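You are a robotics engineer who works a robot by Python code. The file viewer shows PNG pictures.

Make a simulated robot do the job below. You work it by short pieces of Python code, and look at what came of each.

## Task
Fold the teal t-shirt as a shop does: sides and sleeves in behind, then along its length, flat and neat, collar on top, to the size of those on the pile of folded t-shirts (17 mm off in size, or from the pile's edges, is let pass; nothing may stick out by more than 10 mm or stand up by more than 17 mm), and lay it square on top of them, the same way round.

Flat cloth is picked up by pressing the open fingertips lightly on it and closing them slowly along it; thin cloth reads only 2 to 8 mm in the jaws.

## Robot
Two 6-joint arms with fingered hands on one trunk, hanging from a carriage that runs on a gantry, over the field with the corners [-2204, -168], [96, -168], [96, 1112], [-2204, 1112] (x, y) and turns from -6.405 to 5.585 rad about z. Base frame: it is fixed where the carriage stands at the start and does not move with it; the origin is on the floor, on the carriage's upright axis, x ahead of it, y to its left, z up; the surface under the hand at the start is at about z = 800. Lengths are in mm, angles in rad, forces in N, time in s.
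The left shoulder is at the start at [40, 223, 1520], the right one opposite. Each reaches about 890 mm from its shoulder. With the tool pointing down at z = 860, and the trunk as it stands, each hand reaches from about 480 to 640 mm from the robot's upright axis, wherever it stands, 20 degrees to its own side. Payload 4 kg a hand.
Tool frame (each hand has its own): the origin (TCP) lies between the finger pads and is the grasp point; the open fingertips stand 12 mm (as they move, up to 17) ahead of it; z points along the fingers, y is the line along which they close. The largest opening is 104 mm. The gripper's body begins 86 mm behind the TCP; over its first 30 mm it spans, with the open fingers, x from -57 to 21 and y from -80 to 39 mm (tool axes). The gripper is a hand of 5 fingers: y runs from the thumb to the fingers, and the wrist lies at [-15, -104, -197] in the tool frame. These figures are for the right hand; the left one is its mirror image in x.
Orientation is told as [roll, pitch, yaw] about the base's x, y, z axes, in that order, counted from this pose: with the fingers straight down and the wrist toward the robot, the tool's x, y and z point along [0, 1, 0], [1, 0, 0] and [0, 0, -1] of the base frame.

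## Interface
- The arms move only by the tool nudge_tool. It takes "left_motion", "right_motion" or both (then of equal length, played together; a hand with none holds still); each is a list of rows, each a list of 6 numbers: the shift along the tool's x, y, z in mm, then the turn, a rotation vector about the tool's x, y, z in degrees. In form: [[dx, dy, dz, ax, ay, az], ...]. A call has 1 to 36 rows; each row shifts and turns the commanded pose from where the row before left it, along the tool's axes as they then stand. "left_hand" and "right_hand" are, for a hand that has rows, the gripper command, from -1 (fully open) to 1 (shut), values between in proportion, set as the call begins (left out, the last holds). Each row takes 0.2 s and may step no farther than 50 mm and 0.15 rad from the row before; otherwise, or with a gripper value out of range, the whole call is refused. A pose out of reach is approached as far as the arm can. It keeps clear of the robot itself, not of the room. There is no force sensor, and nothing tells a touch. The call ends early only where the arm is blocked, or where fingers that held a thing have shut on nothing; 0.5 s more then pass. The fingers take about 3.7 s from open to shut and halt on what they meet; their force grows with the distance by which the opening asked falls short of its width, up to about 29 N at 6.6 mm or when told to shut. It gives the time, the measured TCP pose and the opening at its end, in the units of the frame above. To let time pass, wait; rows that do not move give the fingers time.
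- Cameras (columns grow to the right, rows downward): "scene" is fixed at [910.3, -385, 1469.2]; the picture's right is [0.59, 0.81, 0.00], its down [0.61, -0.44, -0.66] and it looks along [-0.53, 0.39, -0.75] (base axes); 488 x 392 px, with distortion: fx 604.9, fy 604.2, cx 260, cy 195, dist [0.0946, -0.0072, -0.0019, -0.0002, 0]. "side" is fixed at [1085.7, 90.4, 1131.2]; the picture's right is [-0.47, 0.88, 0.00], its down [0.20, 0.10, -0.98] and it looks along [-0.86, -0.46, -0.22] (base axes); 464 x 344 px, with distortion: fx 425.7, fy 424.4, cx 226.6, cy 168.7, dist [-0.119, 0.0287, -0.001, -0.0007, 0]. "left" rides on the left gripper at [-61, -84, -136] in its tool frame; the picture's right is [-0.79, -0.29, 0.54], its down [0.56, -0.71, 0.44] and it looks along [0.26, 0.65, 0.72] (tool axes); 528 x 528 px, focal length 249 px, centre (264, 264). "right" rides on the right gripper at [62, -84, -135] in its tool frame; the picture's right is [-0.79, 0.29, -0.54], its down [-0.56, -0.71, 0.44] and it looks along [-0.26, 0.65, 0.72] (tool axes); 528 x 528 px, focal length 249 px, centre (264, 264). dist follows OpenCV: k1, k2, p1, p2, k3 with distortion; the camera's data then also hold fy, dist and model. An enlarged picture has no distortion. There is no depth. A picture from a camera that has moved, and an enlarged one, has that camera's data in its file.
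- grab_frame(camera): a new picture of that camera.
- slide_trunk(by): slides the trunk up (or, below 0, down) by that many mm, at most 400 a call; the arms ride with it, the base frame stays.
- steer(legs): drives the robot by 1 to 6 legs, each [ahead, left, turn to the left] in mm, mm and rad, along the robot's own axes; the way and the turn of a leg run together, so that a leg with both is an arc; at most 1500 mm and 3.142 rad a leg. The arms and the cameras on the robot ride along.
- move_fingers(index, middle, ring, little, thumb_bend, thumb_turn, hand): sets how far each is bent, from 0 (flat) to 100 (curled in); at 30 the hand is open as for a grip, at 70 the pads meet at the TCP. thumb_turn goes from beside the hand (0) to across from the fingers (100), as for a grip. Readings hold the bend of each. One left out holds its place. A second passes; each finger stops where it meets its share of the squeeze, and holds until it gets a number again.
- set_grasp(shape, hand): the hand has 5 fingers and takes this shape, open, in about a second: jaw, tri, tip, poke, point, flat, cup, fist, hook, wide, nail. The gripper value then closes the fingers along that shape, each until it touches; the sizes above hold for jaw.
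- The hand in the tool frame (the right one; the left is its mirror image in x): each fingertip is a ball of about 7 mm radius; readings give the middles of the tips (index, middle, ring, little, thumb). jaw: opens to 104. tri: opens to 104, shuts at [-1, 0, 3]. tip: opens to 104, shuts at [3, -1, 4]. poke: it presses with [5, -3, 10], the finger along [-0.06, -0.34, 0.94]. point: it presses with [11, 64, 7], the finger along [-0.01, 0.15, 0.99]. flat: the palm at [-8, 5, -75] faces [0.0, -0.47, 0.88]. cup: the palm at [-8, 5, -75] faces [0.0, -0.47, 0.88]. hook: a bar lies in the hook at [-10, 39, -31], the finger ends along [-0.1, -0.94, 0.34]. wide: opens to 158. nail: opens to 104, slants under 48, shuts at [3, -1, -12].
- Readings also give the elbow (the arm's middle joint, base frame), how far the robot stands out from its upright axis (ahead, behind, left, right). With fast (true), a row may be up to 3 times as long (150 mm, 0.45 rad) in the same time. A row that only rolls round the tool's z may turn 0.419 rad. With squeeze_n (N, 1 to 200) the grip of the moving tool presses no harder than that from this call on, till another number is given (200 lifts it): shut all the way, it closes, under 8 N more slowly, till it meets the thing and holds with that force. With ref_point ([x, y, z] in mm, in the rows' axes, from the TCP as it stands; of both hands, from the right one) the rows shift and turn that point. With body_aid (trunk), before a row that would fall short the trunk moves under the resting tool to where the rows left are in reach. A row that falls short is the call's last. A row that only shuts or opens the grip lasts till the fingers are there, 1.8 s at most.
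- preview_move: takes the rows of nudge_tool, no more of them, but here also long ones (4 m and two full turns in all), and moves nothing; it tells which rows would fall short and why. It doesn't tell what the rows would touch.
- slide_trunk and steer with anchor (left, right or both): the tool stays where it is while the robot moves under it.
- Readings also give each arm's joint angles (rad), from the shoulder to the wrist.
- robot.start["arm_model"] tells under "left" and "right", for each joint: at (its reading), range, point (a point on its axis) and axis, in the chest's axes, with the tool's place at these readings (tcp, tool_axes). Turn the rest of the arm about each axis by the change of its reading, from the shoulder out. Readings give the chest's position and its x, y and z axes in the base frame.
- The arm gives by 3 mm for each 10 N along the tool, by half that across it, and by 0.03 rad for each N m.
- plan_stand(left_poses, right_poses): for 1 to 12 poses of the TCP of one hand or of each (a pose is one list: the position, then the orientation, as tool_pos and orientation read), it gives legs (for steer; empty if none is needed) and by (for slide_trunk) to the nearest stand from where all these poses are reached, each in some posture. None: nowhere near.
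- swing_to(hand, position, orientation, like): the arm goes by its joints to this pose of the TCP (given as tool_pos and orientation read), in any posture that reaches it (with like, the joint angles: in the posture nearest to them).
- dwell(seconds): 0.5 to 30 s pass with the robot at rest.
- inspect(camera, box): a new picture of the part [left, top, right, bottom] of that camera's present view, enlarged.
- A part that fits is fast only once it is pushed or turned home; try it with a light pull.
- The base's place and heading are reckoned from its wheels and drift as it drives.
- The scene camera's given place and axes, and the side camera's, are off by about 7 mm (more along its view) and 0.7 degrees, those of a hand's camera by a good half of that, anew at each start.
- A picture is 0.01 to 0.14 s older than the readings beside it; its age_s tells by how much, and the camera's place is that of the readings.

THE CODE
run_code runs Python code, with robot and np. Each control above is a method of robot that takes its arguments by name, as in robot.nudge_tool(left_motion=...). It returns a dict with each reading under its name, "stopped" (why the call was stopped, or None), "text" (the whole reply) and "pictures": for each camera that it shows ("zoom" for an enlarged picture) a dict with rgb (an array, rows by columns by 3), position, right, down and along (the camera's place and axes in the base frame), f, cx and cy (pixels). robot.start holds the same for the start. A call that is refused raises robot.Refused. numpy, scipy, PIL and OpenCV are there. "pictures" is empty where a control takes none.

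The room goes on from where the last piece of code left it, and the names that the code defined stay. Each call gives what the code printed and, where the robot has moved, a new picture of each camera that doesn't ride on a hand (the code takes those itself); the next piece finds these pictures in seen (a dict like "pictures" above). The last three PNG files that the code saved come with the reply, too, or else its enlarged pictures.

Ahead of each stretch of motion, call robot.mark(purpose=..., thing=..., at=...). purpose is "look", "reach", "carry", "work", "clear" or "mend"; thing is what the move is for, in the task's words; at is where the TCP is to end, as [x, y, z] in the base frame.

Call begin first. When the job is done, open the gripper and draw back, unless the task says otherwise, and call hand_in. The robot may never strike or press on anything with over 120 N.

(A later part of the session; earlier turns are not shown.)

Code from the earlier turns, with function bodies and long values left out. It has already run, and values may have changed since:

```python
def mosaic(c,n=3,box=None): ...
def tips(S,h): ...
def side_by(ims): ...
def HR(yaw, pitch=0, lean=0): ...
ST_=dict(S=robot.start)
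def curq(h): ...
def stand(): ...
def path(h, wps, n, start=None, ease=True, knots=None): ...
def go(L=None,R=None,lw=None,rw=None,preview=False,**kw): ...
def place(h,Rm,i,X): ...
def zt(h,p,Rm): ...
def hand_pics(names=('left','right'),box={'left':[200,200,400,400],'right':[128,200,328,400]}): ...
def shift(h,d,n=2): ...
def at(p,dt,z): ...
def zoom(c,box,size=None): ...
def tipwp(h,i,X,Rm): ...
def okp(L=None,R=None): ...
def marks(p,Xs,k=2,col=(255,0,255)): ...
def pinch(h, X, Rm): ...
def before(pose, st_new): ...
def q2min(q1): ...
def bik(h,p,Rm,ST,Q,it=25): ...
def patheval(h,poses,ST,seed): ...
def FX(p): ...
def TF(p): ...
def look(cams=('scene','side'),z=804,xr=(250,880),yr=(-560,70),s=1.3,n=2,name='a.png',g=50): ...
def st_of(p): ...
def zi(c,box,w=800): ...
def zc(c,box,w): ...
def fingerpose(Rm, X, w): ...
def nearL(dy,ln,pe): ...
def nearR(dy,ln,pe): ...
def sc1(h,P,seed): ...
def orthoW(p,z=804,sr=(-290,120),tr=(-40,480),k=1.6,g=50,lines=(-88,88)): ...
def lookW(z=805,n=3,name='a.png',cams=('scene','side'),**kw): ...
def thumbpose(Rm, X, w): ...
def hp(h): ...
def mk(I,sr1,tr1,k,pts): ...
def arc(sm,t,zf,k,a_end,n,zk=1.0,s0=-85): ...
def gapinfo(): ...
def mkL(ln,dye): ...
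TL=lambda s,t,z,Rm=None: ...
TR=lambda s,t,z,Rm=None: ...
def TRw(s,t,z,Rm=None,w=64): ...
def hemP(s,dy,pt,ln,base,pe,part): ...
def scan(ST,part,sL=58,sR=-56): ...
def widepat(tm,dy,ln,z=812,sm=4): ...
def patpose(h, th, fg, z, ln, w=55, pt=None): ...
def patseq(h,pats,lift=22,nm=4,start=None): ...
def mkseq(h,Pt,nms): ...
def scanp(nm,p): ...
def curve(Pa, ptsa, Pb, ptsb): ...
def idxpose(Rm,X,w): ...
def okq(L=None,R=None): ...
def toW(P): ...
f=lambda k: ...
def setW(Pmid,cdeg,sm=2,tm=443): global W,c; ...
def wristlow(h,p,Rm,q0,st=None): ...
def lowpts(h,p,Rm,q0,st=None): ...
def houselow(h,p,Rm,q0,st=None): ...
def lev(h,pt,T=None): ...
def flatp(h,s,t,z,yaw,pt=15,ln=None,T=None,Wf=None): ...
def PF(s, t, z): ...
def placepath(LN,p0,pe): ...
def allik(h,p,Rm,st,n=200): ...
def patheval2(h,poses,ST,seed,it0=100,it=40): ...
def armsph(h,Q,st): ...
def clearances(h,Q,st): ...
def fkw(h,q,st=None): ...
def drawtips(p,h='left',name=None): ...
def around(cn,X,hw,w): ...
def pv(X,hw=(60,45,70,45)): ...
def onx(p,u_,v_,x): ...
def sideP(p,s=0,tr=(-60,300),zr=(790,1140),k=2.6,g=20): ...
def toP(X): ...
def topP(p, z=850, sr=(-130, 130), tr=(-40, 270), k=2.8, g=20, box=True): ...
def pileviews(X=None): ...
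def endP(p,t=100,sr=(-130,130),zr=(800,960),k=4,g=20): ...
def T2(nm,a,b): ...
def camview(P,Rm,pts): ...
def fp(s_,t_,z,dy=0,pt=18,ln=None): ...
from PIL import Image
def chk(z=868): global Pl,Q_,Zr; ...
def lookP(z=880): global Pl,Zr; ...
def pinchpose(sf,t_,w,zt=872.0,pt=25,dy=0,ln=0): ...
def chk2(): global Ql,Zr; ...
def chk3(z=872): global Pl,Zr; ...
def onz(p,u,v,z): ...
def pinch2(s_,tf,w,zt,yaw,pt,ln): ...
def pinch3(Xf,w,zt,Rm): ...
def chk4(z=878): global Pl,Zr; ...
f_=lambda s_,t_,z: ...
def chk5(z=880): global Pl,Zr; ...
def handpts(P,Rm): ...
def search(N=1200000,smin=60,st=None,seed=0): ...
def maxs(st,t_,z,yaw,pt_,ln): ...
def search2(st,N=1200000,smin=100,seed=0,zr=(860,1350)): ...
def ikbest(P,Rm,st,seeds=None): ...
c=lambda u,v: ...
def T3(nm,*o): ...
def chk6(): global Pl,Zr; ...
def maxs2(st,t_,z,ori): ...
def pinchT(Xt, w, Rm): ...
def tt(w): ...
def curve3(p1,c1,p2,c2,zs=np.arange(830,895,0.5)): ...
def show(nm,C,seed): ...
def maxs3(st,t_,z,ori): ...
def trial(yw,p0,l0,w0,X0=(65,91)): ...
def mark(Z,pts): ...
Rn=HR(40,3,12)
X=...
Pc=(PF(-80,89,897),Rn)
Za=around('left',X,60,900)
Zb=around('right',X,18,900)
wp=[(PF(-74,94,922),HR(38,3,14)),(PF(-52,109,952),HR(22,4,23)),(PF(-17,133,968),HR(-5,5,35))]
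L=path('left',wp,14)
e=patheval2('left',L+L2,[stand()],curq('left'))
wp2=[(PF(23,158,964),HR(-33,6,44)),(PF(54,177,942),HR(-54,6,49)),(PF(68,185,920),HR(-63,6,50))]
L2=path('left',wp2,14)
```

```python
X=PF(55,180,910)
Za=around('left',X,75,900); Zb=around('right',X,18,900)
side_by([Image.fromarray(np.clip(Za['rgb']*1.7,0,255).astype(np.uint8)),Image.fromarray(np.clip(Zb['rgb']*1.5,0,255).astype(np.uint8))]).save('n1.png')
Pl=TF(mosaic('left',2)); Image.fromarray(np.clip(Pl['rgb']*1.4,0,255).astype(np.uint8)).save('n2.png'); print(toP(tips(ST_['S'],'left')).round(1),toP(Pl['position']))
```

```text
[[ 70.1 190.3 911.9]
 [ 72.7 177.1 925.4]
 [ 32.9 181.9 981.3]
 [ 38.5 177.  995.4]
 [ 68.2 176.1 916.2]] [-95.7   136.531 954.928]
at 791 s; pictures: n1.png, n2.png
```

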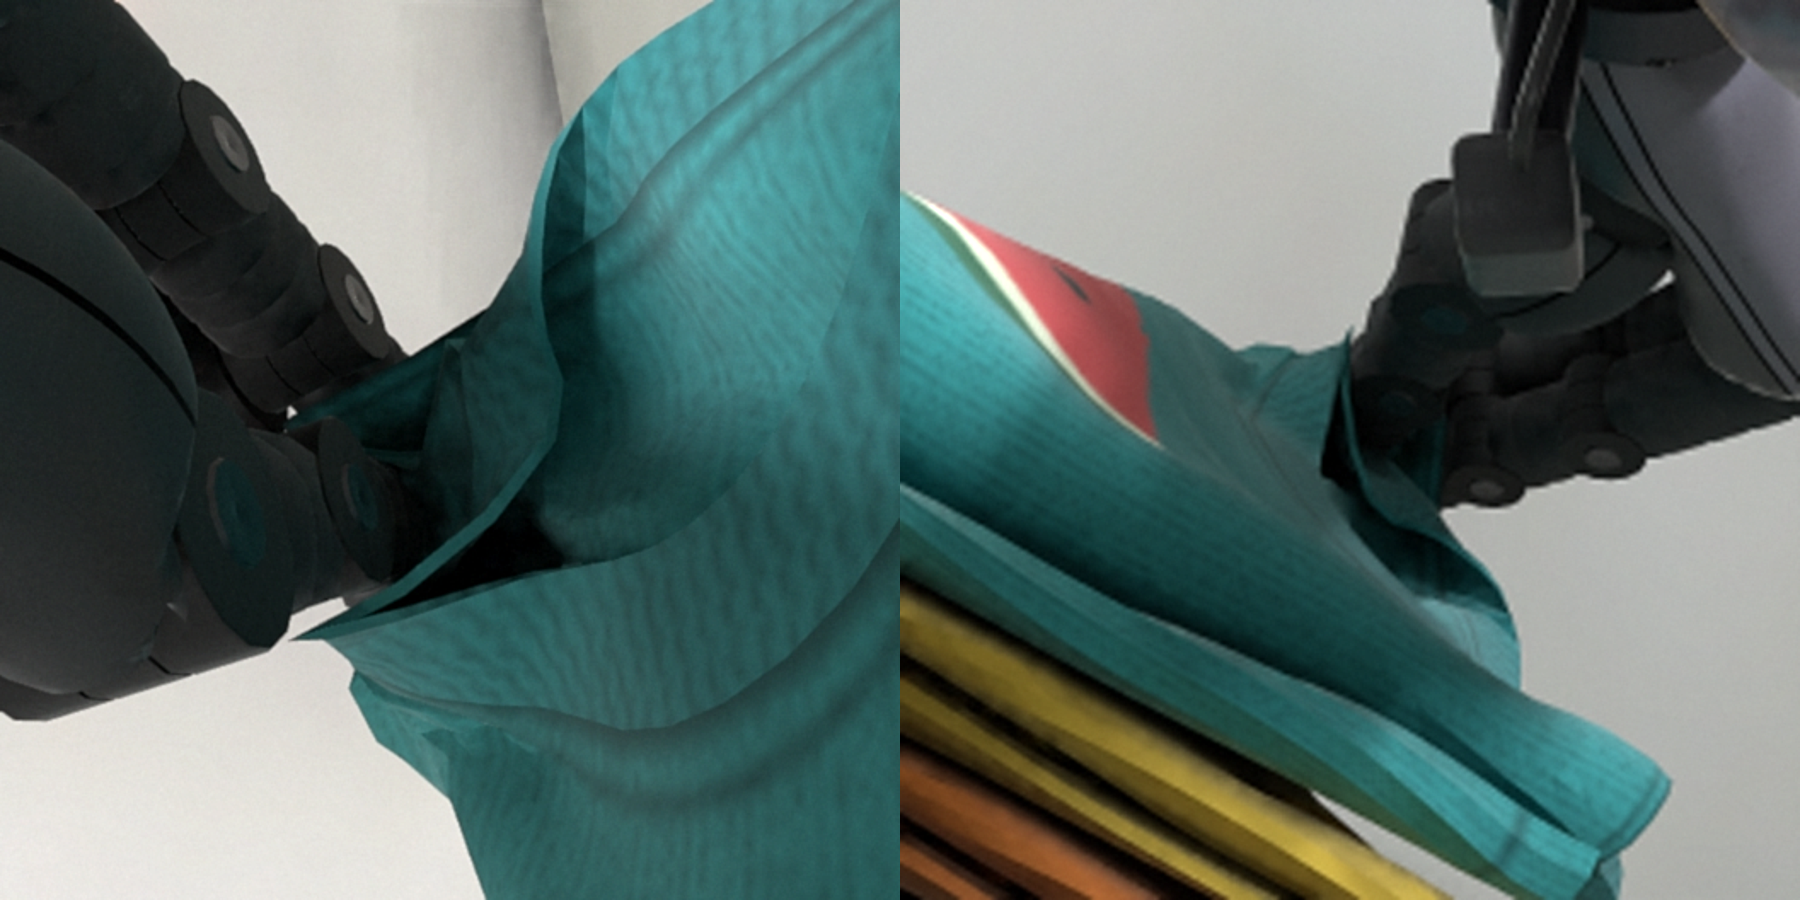

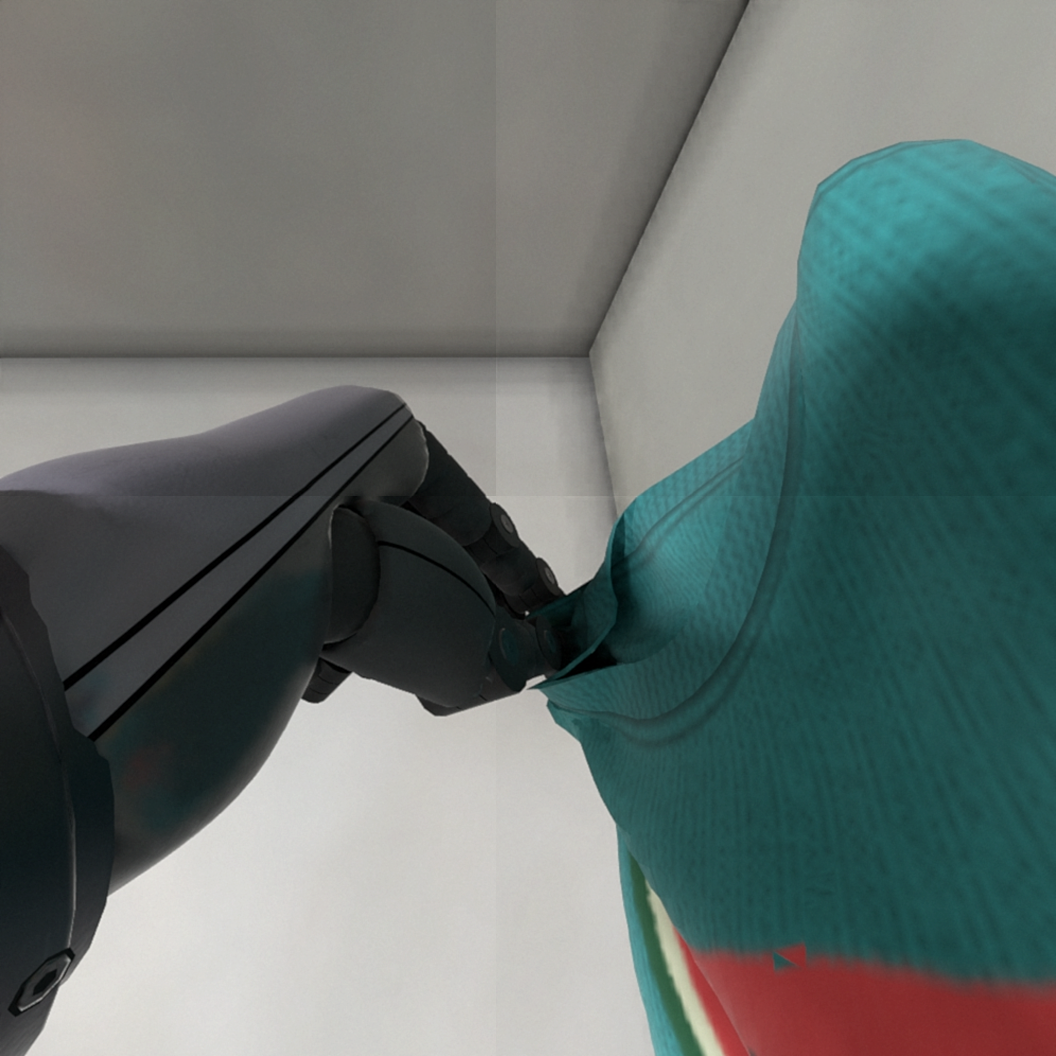

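```python
T3('collar tip',(Za,292,640),(Zb,452,328))
Re=HR(-66,6,51)
La=path('left',[(PF(71,188,899),Re)],5)
Pe=La[-1]
# open keeping the thumb about still: TCP shifts toward the fingers
Po=(Pe[0]+Re@np.array([0,11,0]),Re)
Lb=path('left',[Po],5,start=Pe,ease=False)
Lc=path('left',[(PF(68,212,908),Re),(PF(55,222,930),HR(-60,6,48))],8,start=Po)
e=patheval2('left',La+Lb+Lc,[stand()],curq('left')); print({k:v for k,v in e.items() if k!='Q'}); print(toP(Po[0]))
for p,Rm in (La[-1],Lb[-1],Lc[3],Lc[-1]):
    H=toP(handpts(p,Rm)); print(toP(p).round(0),'cam',H[-3].round(0))
```

```text
collar tip [ 55.1 164.7 928.8] [1.8 1.8]
{'ok': array([False]), 'marg': array([0.]), 'sv': array([0.]), 'dq': array([0.098]), 'score': array([-1.])}
[ 73.218 198.712 900.15 ]
[ 71. 188. 899.] cam [-88. 132. 928.]
[ 73. 199. 900.] cam [-86. 142. 929.]
[ 65. 217. 914.] cam [-95. 165. 945.]
[ 55. 222. 930.] cam [-107.  181.  967.]
at 791 s; pictures: none, as the robot has not moved
```

```python
def trial(Pe,Po,wps):
    La=path('left',[Pe],5); Lb=path('left',[Po],5,start=Pe,ease=False); Lc=path('left',wps,8,start=Po)
    out=[]
    for Lx in (La,La+Lb,La+Lb+Lc):
        e=patheval2('left',Lx,[stand()],curq('left')); out.append((bool(e['ok'][0]),float(e['sv'].round(0)[0])))
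    return out,La,Lb,Lc
for yaw,pt,ln in ((-66,6,51),(-66,8,54),(-70,8,54),(-66,12,54),(-72,12,54),(-62,12,52)):
    Re=HR(yaw,pt,ln)
    for s_ in (66,69):
        o,*_=trial((PF(s_,188,899),Re),(PF(s_,198,900),Re),[(PF(s_-8,210,908),Re),(PF(s_-24,218,930),Re)])
        print(yaw,pt,ln,s_,o,toP(handpts(PF(s_,188,899),Re))[-3].round(0))
```

```text
-66 6 51 66 [(True, 26.0), (True, 21.0), (True, 21.0)] [-93. 132. 928.]
-66 6 51 69 [(True, 23.0), (True, 14.0), (True, 14.0)] [-90. 132. 928.]
-66 8 54 66 [(True, 28.0), (True, 26.0), (True, 26.0)] [-95. 132. 918.]
-66 8 54 69 [(True, 26.0), (True, 23.0), (True, 23.0)] [-92. 132. 918.]
-70 8 54 66 [(True, 26.0), (True, 24.0), (True, 24.0)] [-90. 121. 918.]
-70 8 54 69 [(True, 24.0), (True, 22.0), (True, 22.0)] [-87. 121. 918.]
-66 12 54 66 [(True, 25.0), (True, 24.0), (True, 24.0)] [-95. 131. 911.]
-66 12 54 69 [(True, 24.0), (True, 22.0), (True, 22.0)] [-92. 131. 911.]
-72 12 54 66 [(True, 22.0), (True, 21.0), (True, 21.0)] [-88. 114. 911.]
-72 12 54 69 [(True, 21.0), (True, 20.0), (True, 20.0)] [-85. 114. 911.]
-62 12 52 66 [(True, 28.0), (True, 26.0), (True, 26.0)] [-98. 141. 916.]
-62 12 52 69 [(True, 26.0), (True, 23.0), (True, 23.0)] [-95. 141. 916.]
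at 791 s; pictures: none, as the robot has not moved
```

```python
Re=HR(-66,7,53)
o,La,Lb,Lc=trial((PF(69,188,900),Re),(PF(69,199,901),Re),[(PF(62,211,908),Re),(PF(46,219,932),Re)])
print(o)
robot.mark(purpose='mend',thing="teal t-shirt: set the far shoulder down on the pile",at=La[-1][0].round(1).tolist())
if okp(La+Lb+Lc):
    r=go(La)
    robot.mark(purpose='clear',thing="teal t-shirt",at=Lc[-1][0].round(1).tolist())
    r=go(Lb+Lc,lw=24); chk6()
```

```text
[(True, 26.0), (True, 20.0), (True, 20.0)]
t 792.4 stopped None base [96.5, -160.9, -1.291] chest [96.4, -164.0, 1170.6] hd -73.81
  left [1127.8, -318.5, 899.5] [ 53.   -7.  -65.9] w 0.0 q [ 0.62  0.99  0.58  0.42 -0.38 -0.68]
  right [90.7, -278.6, 861.1] [ 10.8 -35.9 -10.7] w 96.0 q [-1.06  0.24  2.46 -1.68  1.04  1.68]
   left meas-cmd [ 0.3  0.5 -0.5] [0.  0.  0.1] tips [[1131.3, -323.7, 892.8], [1130.9, -310.3, 906.3], [1089.6, -322.0, 960.1], [1126.8, -310.0, 896.9]]
t 795.5 stopped None base [96.5, -160.9, -1.291] chest [96.3, -164.0, 1170.6] hd -73.81
  left [1111.5, -354.4, 930.6] [ 53.1  -7.  -65.9] w 24.0 q [ 0.58  0.98  0.75  0.28 -0.52 -0.52]
  right [90.6, -278.7, 861.0] [ 10.8 -35.9 -10.7] w 96.0 q [-1.06  0.24  2.46 -1.68  1.04  1.68]
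   left meas-cmd [-0.1 -0.2 -1.4] [ 0.1 -0.1  0.1] tips [[1118.5, -373.0, 924.2], [1127.3, -367.3, 939.0], [1080.4, -353.2, 983.5], [1105.0, -334.2, 925.6]]
at 795 s; pictures: scene, side, n1.png, n2.png
```

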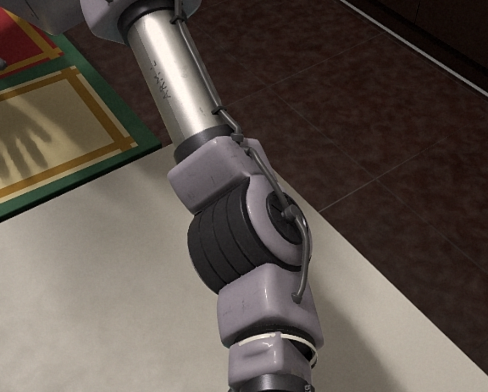

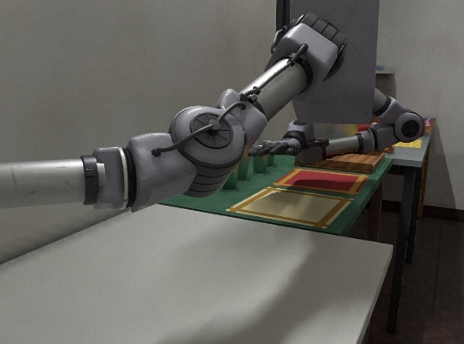

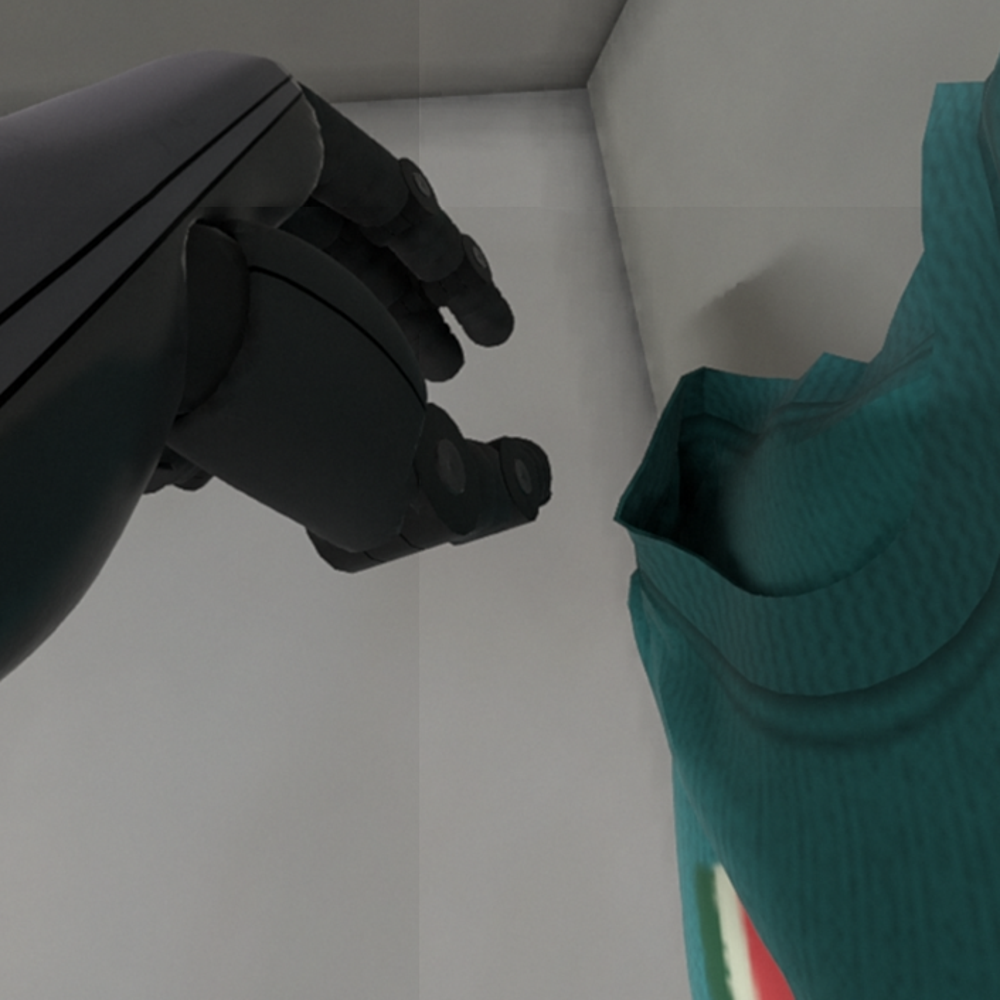

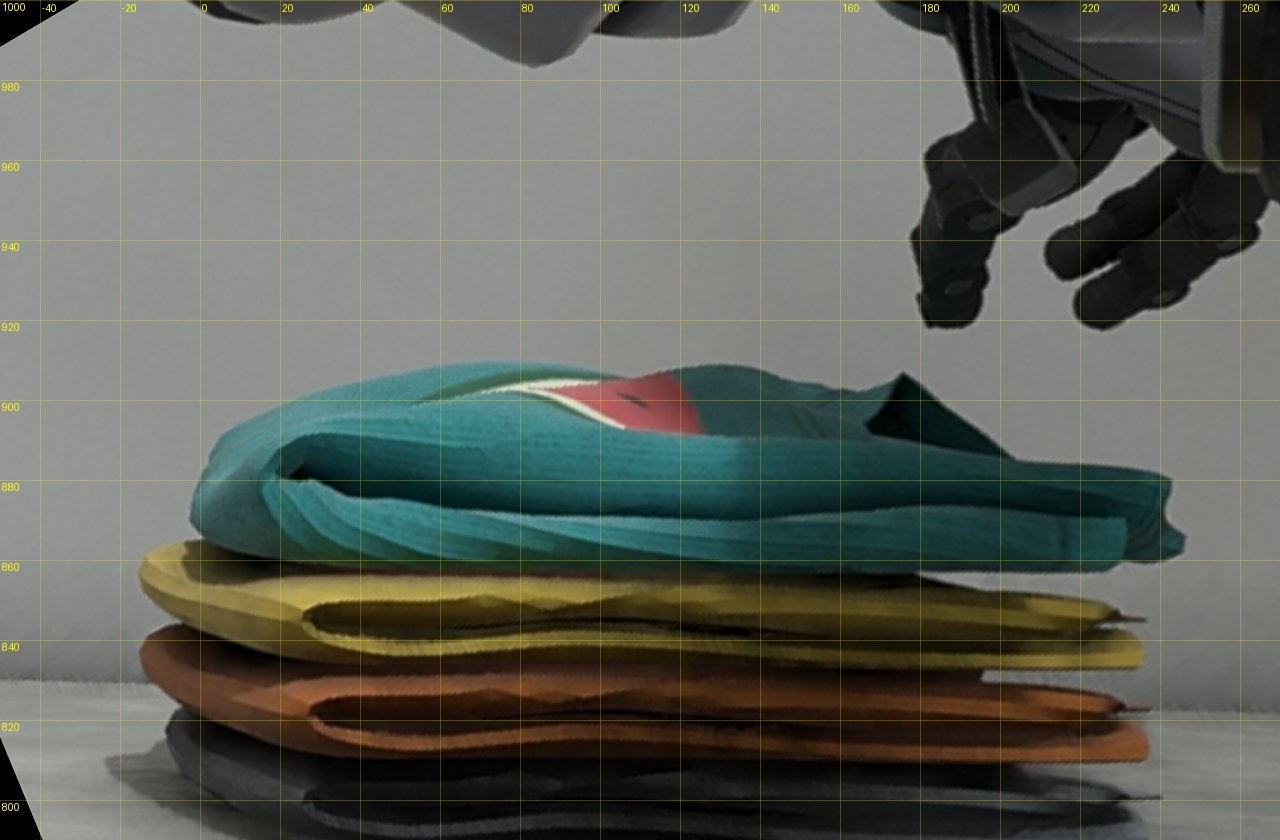

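```python
Rv=HR(26,13,-27)
cands=[[(PF(20,185,975),HR(-30,7,35)),(PF(30,140,990),HR(10,10,0)),(PF(70,125,988),Rv)],
       [(PF(30,190,975),HR(-25,8,30)),(PF(50,150,990),HR(5,11,-2)),(PF(70,125,988),Rv)],
       [(PF(30,190,975),HR(-15,8,35)),(PF(40,150,990),HR(20,11,0)),(PF(70,125,988),Rv)]]
for c in cands:
    L=path('left',c,24)
    e=patheval2('left',L,[stand()],curq('left')); print({k:v.round(2) for k,v in e.items() if k not in('Q','ok')},e['ok'],e['Q'][-1,0].round(2))
    print(min(np.linalg.norm(handpts(p,Rm)-[1086,90,1131],axis=1).min() for p,Rm in L))
```

```text
{'marg': array([0.64]), 'sv': array([18.31]), 'dq': array([0.15]), 'score': array([0.61])} [ True] [ 0.26  1.29  0.91  0.48 -0.88  1.47]
287.6677805152872
{'marg': array([0.36]), 'sv': array([16.66]), 'dq': array([0.15]), 'score': array([0.56])} [ True] [ 0.26  1.29  0.91  0.48 -0.88  1.47]
287.6677805152872
{'marg': array([0.]), 'sv': array([0.]), 'dq': array([0.87]), 'score': array([-1.])} [False] [ 0.26  1.29  0.91  0.48 -0.88  1.47]
287.6677805152872
at 795 s; pictures: none, as the robot has not moved
```

```python
L=path('left',cands[0],24)
robot.mark(purpose='look',thing="teal t-shirt: far edge and collar on the pile",at=L[-1][0].round(1).tolist())
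if okp(L):
    r=go(L,lw=30); lookP(885)
```

```text
t 800.6 stopped None base [96.5, -160.9, -1.291] chest [96.4, -163.9, 1170.6] hd -73.81
  left [1115.0, -256.7, 987.5] [-27.  -12.7  26.1] w 28.2 q [ 0.26  1.29  0.9   0.48 -0.88  1.47]
  right [90.6, -278.5, 861.1] [ 10.8 -35.9 -10.7] w 96.0 q [-1.06  0.24  2.46 -1.68  1.04  1.68]
   left meas-cmd [-0.   0.5 -0.5] [-0.1  0.3  0.1] tips [[1138.2, -255.1, 991.6], [1132.9, -240.0, 985.1], [1080.0, -219.8, 1021.8], [1095.8, -267.0, 980.7]]
[ -45.739  141.664 1117.429]
at 801 s; pictures: scene, side, n1.png, n2.png
```

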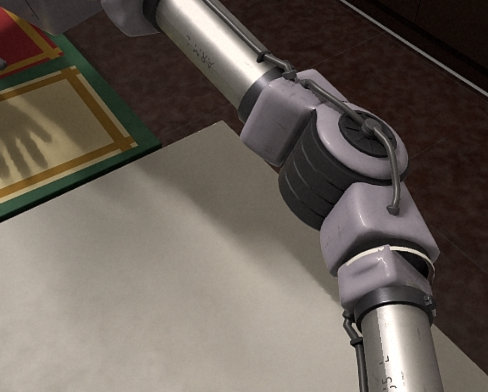

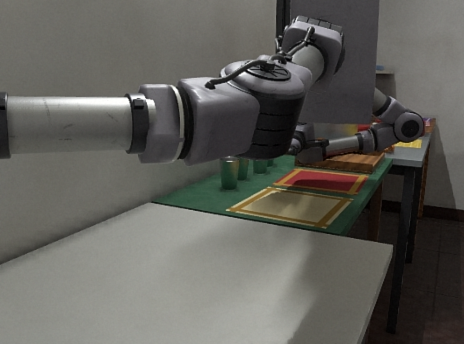

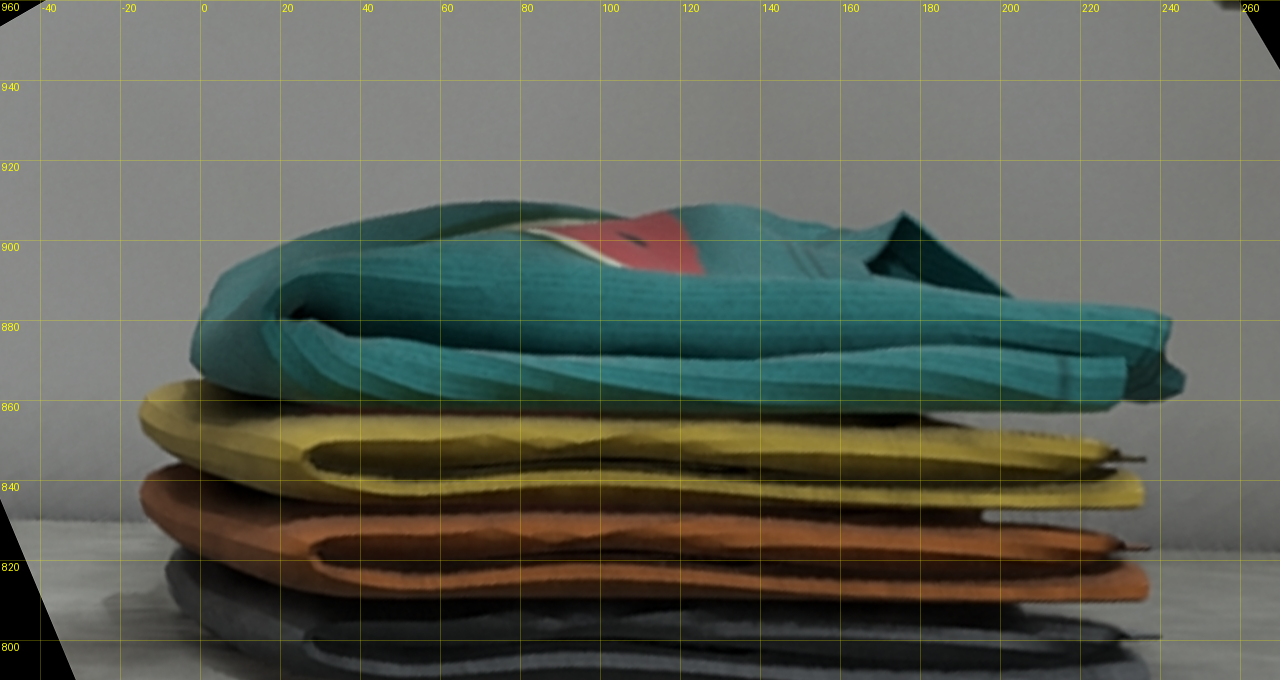

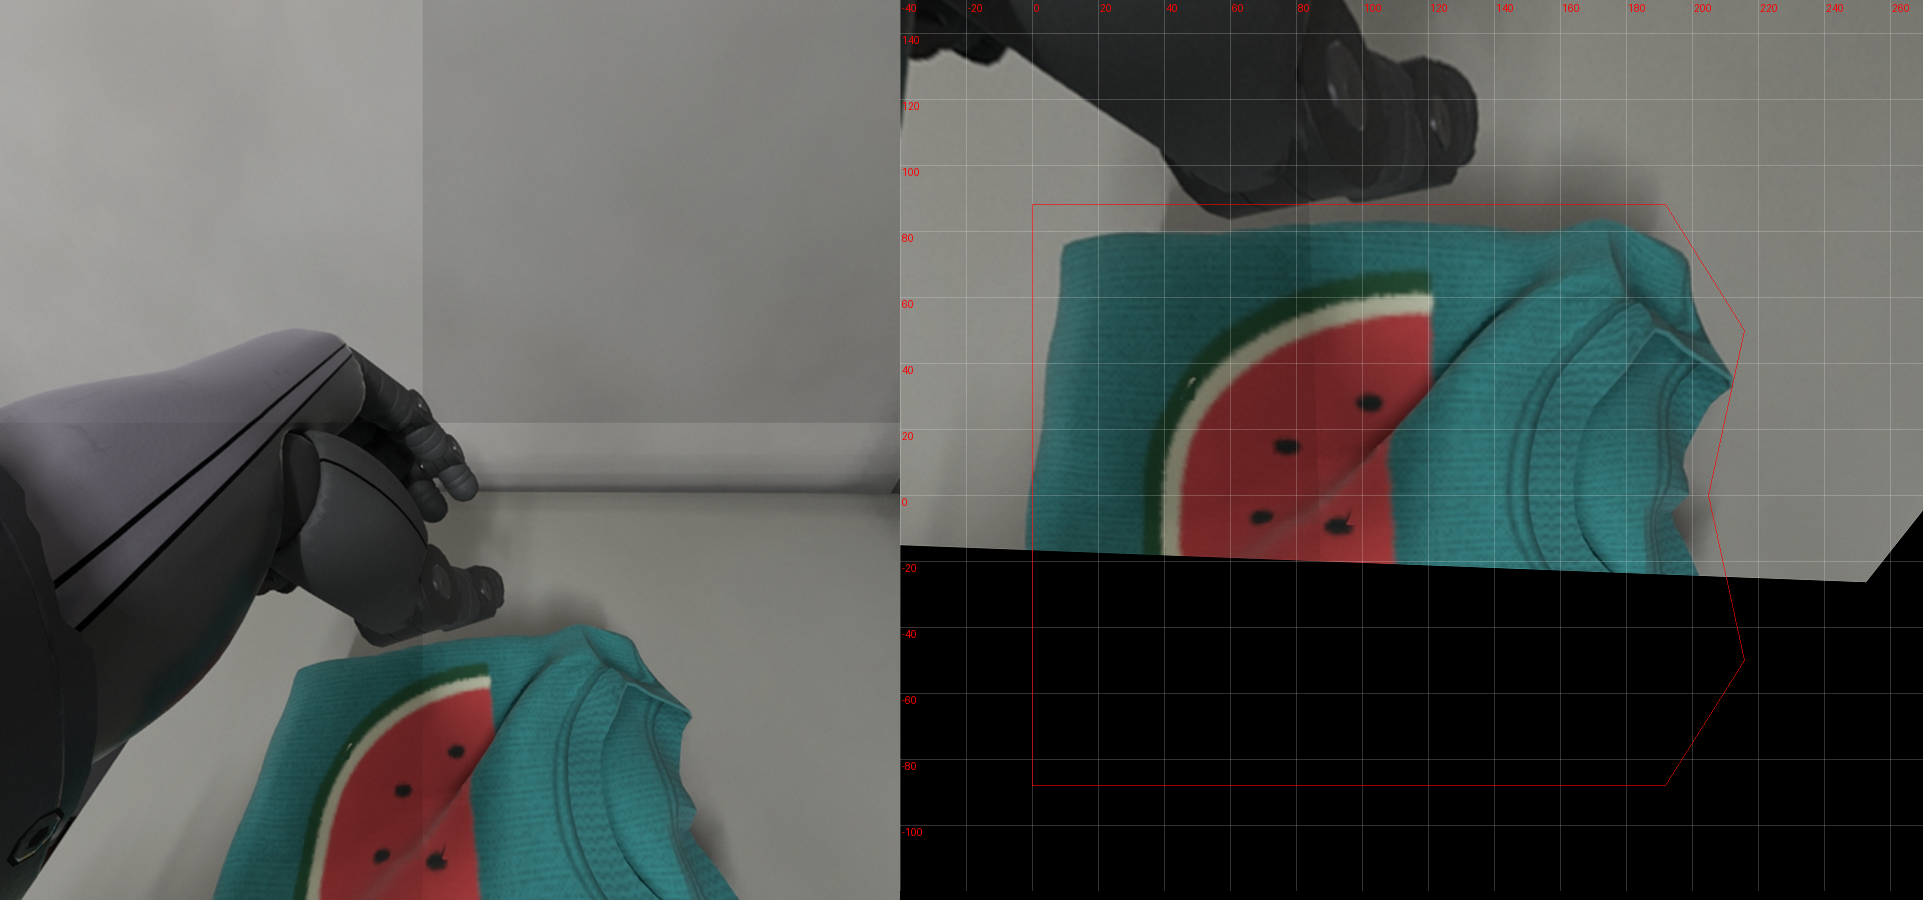

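```python
X=PF(40,180,895)
Za=around('left',X,62,900); Zb=around('right',X,14,900)
side_by([Image.fromarray(np.clip(Za['rgb']*1.3,0,255).astype(np.uint8)),Image.fromarray(np.clip(Zb['rgb']*1.5,0,255).astype(np.uint8))]).save('n1.png')
Pv1=Pl
```

```text
at 801 s; pictures: n1.png
```

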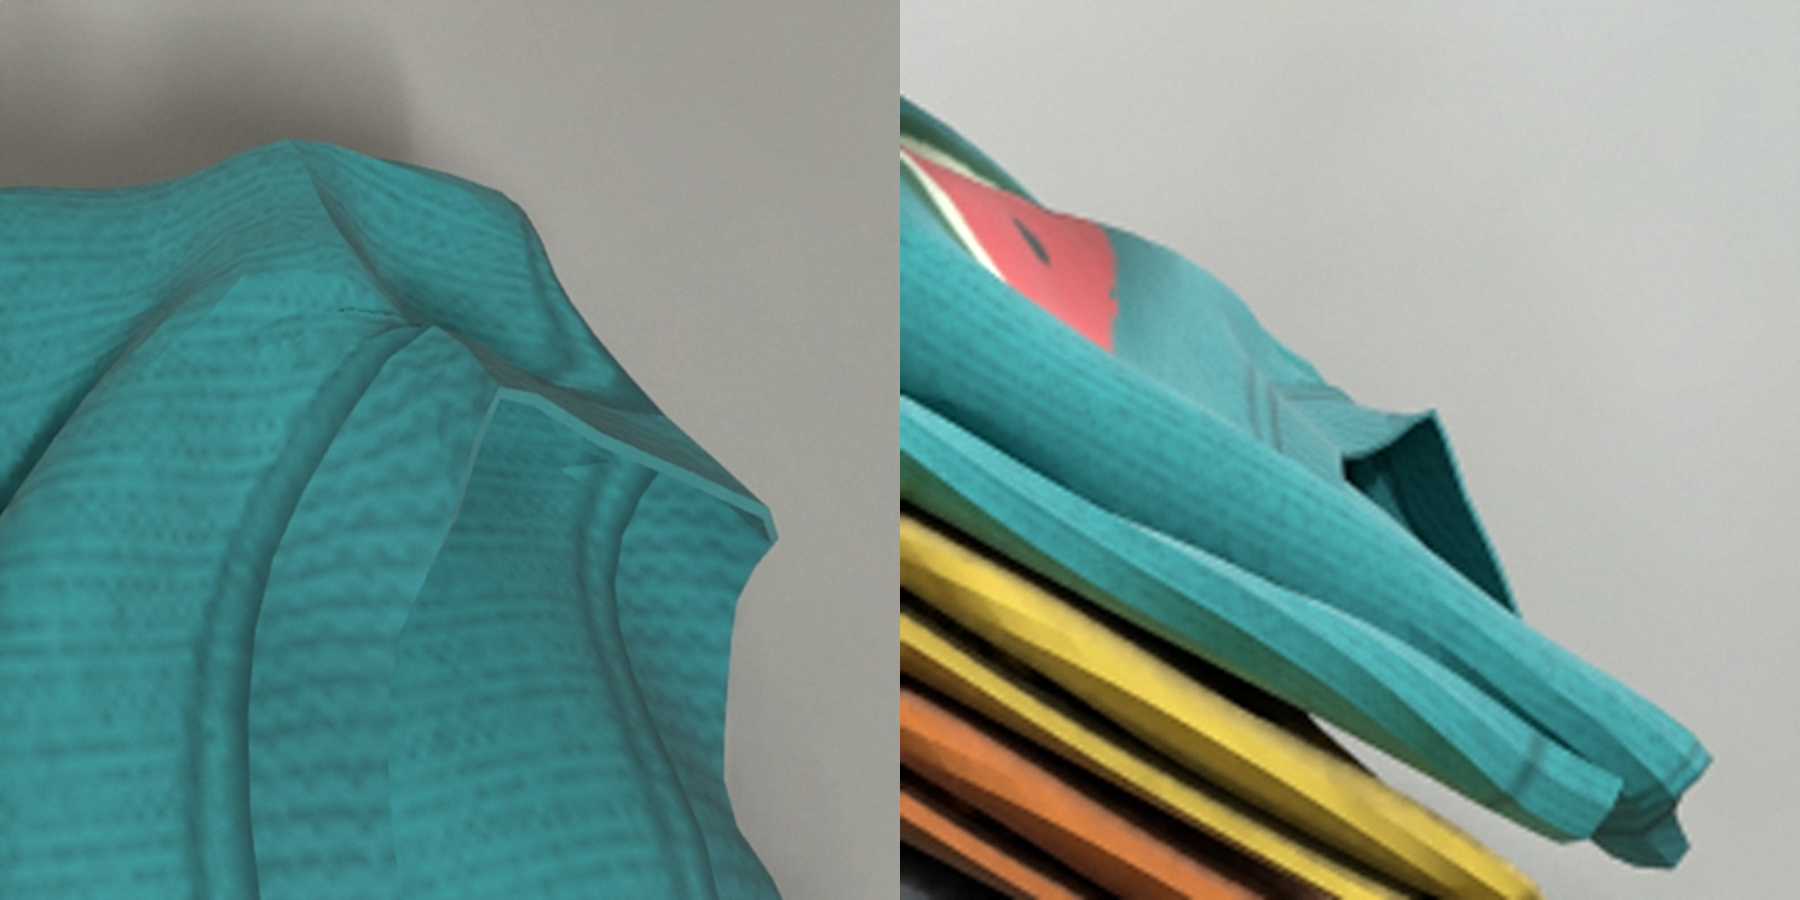

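```python
T3('collar tip',(Za,500,388),(Zb,535,410))
T3('collar base',(Za,430,325),(Zb,440,392))
T3('front band',(Za,455,520),(Zb,445,460))
print('back corner',onz(Za,775,535,882),onz(Za,775,535,872),'shoulder',onz(Za,515,200,882),onz(Za,515,200,872),'bump',onz(Za,295,142,895))
T3('pleat top',(Za,110,400),(Zb,300,275))
for yaw,pt,ln in ((26,5,-27),(10,5,-15),(0,5,0),(-10,5,10),(-20,5,20),(-35,5,30),(-50,5,40),(-65,5,48),(10,5,10),(20,5,0),(-10,5,25),(-20,5,35)):
    Rm=HR(yaw,pt,ln); o=[]
    for P in (PF(38,186,900),PF(36,214,888)):
        e=patheval2('left',path('left',[(P,Rm)],10),[stand()],curq('left')); s=bik('left',P,Rm,[stand()],e['Q'][-1].copy(),40); o.append((bool(s['err'][0]<1),float(s['sv'][0].round(0)),float(e['sv'][0].round(0))))
    print(yaw,pt,ln,o,e['Q'][-1,0].round(2))
```

```text
collar tip [ 41.2 186.6 906.4] [2.1 2.1]
collar base [ 51.6 178.6 901.6] [1.9 1.9]
front band [ 34.8 177.8 893. ] [0.5 0.5]
back corner [ 34.2 212.8 882. ] [ 37.5 215.8 872. ] shoulder [ 73.9 199.  882. ] [ 79.  201.4 872. ] bump [ 77.8 172.4 895. ]
pleat top [ 44.  144.7 907.2] [0.8 0.8]
26 5 -27 [(True, 27.0, 21.0), (False, 6.0, 0.0)] [ 0.98  0.91  0.29  0.03 -0.7   1.23]
10 5 -15 [(False, 6.0, 4.0), (False, 12.0, 7.0)] [ 1.21  0.89  0.08  0.09 -0.71  0.65]
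0 5 0 [(False, 21.0, 2.0), (False, 8.0, 8.0)] [ 1.23  0.84  0.09 -0.02 -0.81  0.41]
-10 5 10 [(False, 25.0, 0.0), (False, 34.0, 3.0)] [ 0.81  0.88  0.67  0.17 -1.04  0.34]
-20 5 20 [(False, 10.0, 6.0), (False, 6.0, 6.0)] [ 1.21  0.81  0.1  -0.13 -0.75  0.06]
-35 5 30 [(False, 9.0, 1.0), (False, 27.0, 2.0)] [ 0.87  0.85  0.53  0.1  -0.84 -0.15]
-50 5 40 [(True, 34.0, 21.0), (True, 6.0, 6.0)] [ 1.    0.87  0.27  0.01 -0.53 -0.37]
-65 5 48 [(True, 39.0, 20.0), (True, 37.0, 21.0)] [ 0.59  0.96  0.7   0.37 -0.53 -0.56]
10 5 10 [(False, 26.0, 1.0), (False, 27.0, 11.0)] [ 0.94  0.78  0.53 -0.06 -1.15  0.56]
20 5 0 [(False, 8.0, 0.0), (False, 1.0, 1.0)] [ 1.2   0.79  0.13 -0.27 -0.93  0.88]
-10 5 25 [(False, 2.0, 1.0), (False, 7.0, 6.0)] [ 1.24  0.75  0.03 -0.36 -0.8   0.28]
-20 5 35 [(False, 4.0, 3.0), (False, 31.0, 2.0)] [ 0.88  0.76  0.53 -0.16 -0.96  0.09]
at 801 s; pictures: none, as the robot has not moved
```

```python
Rc=HR(-64,9,48); w0=30
Pg,_=pinchT((44,164,895),w0,Rc); print(toP(Pg).round(1),toP(Pg+tt(w0)@Rc.T)[[0,1,3]].round(1),toP(handpts(Pg,Rc))[-3].round(0))
Ph=Pg+[0,0,24]
L=path('left',[(PF(30,140,990),HR(10,10,0)),(PF(22,178,965),HR(-32,8,35)),(Ph,Rc)],24)
e=patheval2('left',L+path('left',[(Pg,Rc)],3,start=L[-1]),[stand()],curq('left')); print({k:v.round(2) for k,v in e.items() if k not in('Q','ok')},e['ok'])
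robot.mark(purpose='mend',thing="teal t-shirt: far collar tip, to draw out the pleat",at=Pg.round(1).tolist())
if e['ok'][0] and okp(L):
    r=go(L,lw=w0+1)
    X=PF(42,186,900)
    Za=around('left',X,75,900); Zb=around('right',X,18,900)
    T=tips(ST_['S'],'left'); pts={'idx':T[0]-[0,0,23],'th':T[4]-[0,0,23],'tip':PF(41.2,186.6,906.4)}
    side_by([mark(Za,pts),mark(Zb,pts)]).save('n1.png')
```

```text
[ 47.3 186.5 900.9] [[ 51.  209.3 896.1]
 [ 61.8 205.  909.5]
 [ 44.  164.  895. ]] [-112.  133.  933.]
{'marg': array([0.69]), 'sv': array([18.31]), 'dq': array([0.13]), 'score': array([0.61])} [ True]
t 806.0 stopped None base [96.5, -160.9, -1.291] chest [96.3, -164.1, 1170.6] hd -73.81
  left [1107.0, -321.3, 924.6] [ 48.1  -9.2 -63.7] w 29.4 q [ 0.36  1.1   0.88  0.44 -0.52 -0.34]
  right [90.6, -278.7, 861.1] [ 10.8 -35.9 -10.7] w 96.0 q [-1.06  0.24  2.46 -1.68  1.04  1.68]
   left meas-cmd [ 1.   0.8 -0.3] [-0.1 -0.2  0.3] tips [[1115.8, -342.6, 919.6], [1124.5, -336.3, 933.1], [1079.1, -316.9, 979.1], [1098.6, -300.7, 919.7]]
at 806 s; pictures: scene, side, n1.png
```

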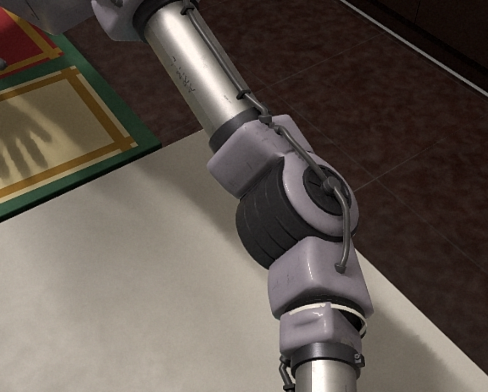

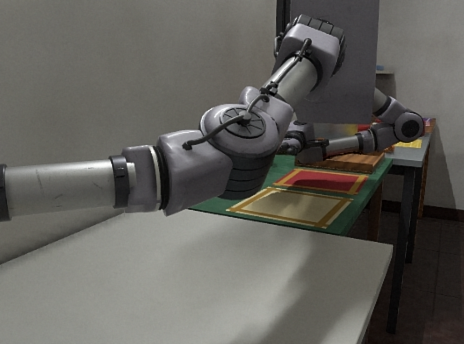

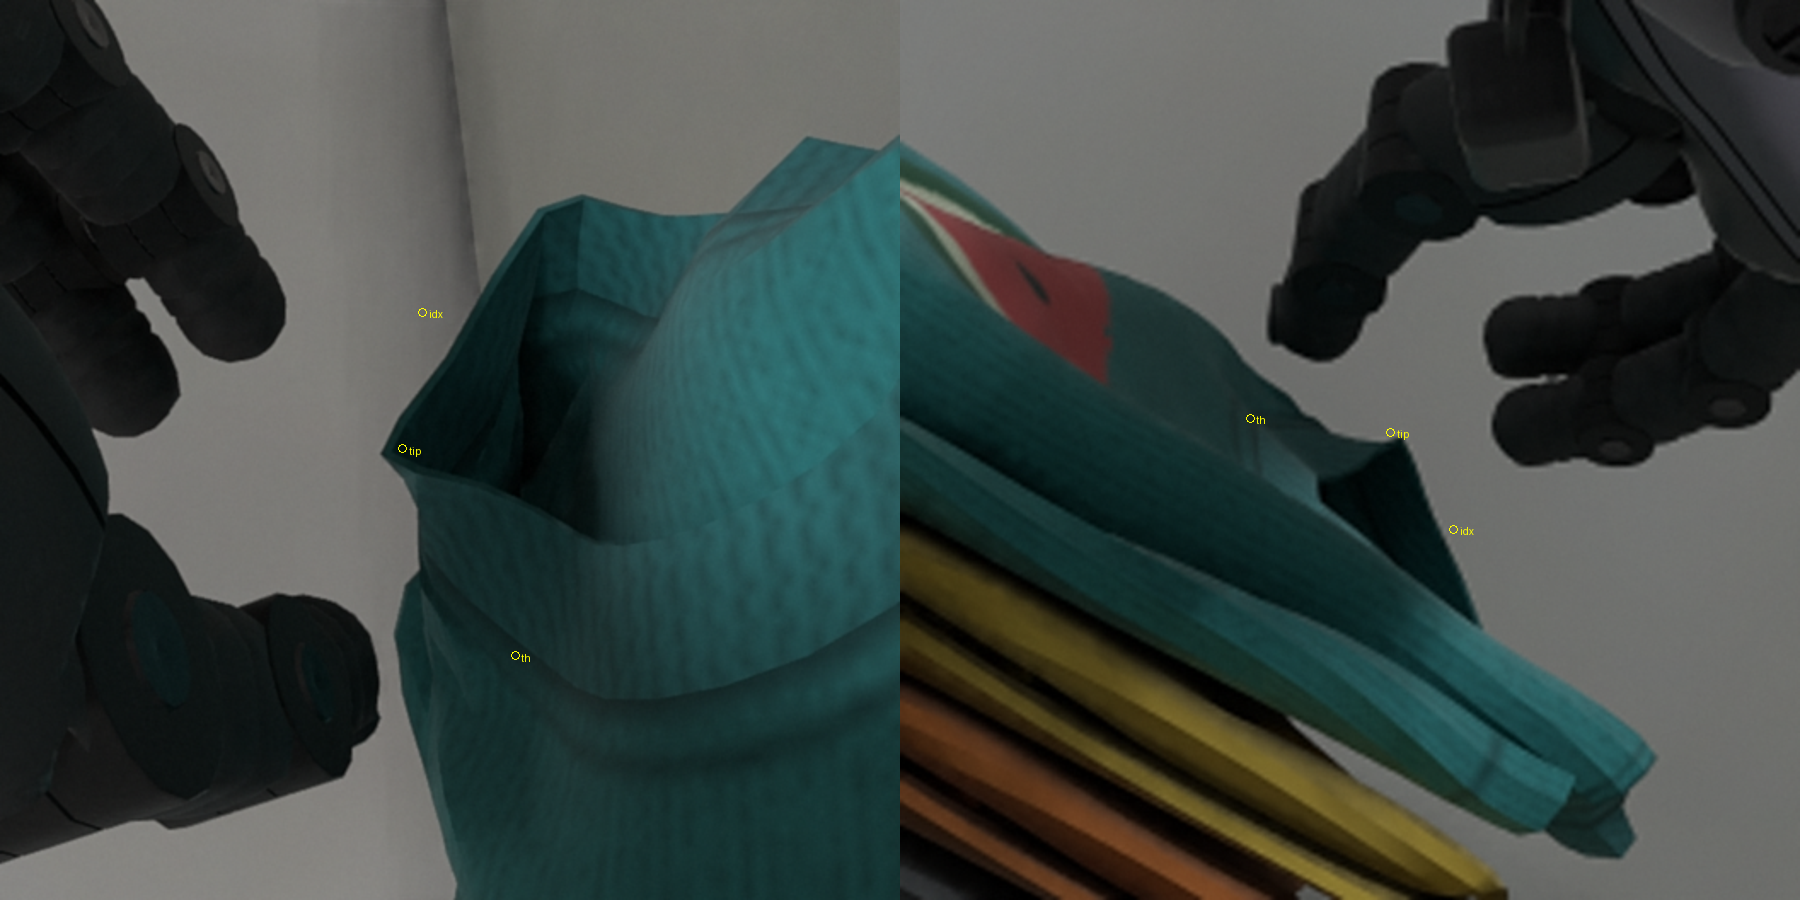

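```python
Rc=HR(-64,3,48)
Pg,_=pinchT((41,167,893),30,Rc); print(toP(Pg).round(1),toP(Pg+tt(30)@Rc.T)[[0,1,3]].round(1),toP(handpts(Pg,Rc))[-3].round(0))
L=path('left',[(Pg,Rc)],5)
if okp(L):
    r=go(L)
    Za=around('left',X,75,900); Zb=around('right',X,18,900)
    side_by([Image.fromarray(np.clip(Za['rgb']*1.4,0,255).astype(np.uint8)),Image.fromarray(np.clip(Zb['rgb']*1.5,0,255).astype(np.uint8))]).save('n1.png'); print(toP(tips(r,'left')).round(1))
```

```text
[ 44.4 190.  896.5] [[ 48.  212.2 889.3]
 [ 59.1 209.3 902.9]
 [ 41.  167.  893. ]] [-114.  140.  938.]
t 807.4 stopped None base [96.5, -160.9, -1.291] chest [96.4, -164.1, 1170.6] hd -73.81
  left [1105.2, -325.7, 896.5] [ 48.2  -3.  -63.8] w 29.4 q [ 0.53  1.01  0.74  0.41 -0.58 -0.55]
  right [90.7, -278.7, 861.1] [ 10.8 -35.9 -10.7] w 96.0 q [-1.06  0.24  2.46 -1.68  1.04  1.68]
   left meas-cmd [ 1.3  0.5 -0. ] [ 0.1 -0.2  0.2] tips [[1113.6, -346.4, 889.0], [1123.0, -341.5, 902.7], [1080.0, -326.7, 952.4], [1096.6, -304.7, 894.1]]
[[ 49.6 211.9 889. ]
 [ 59.9 209.  902.7]
 [ 20.9 185.4 952.4]
 [ 25.  180.2 968.6]
 [ 41.9 167.5 894.1]]
at 807 s; pictures: scene, side, n1.png
```

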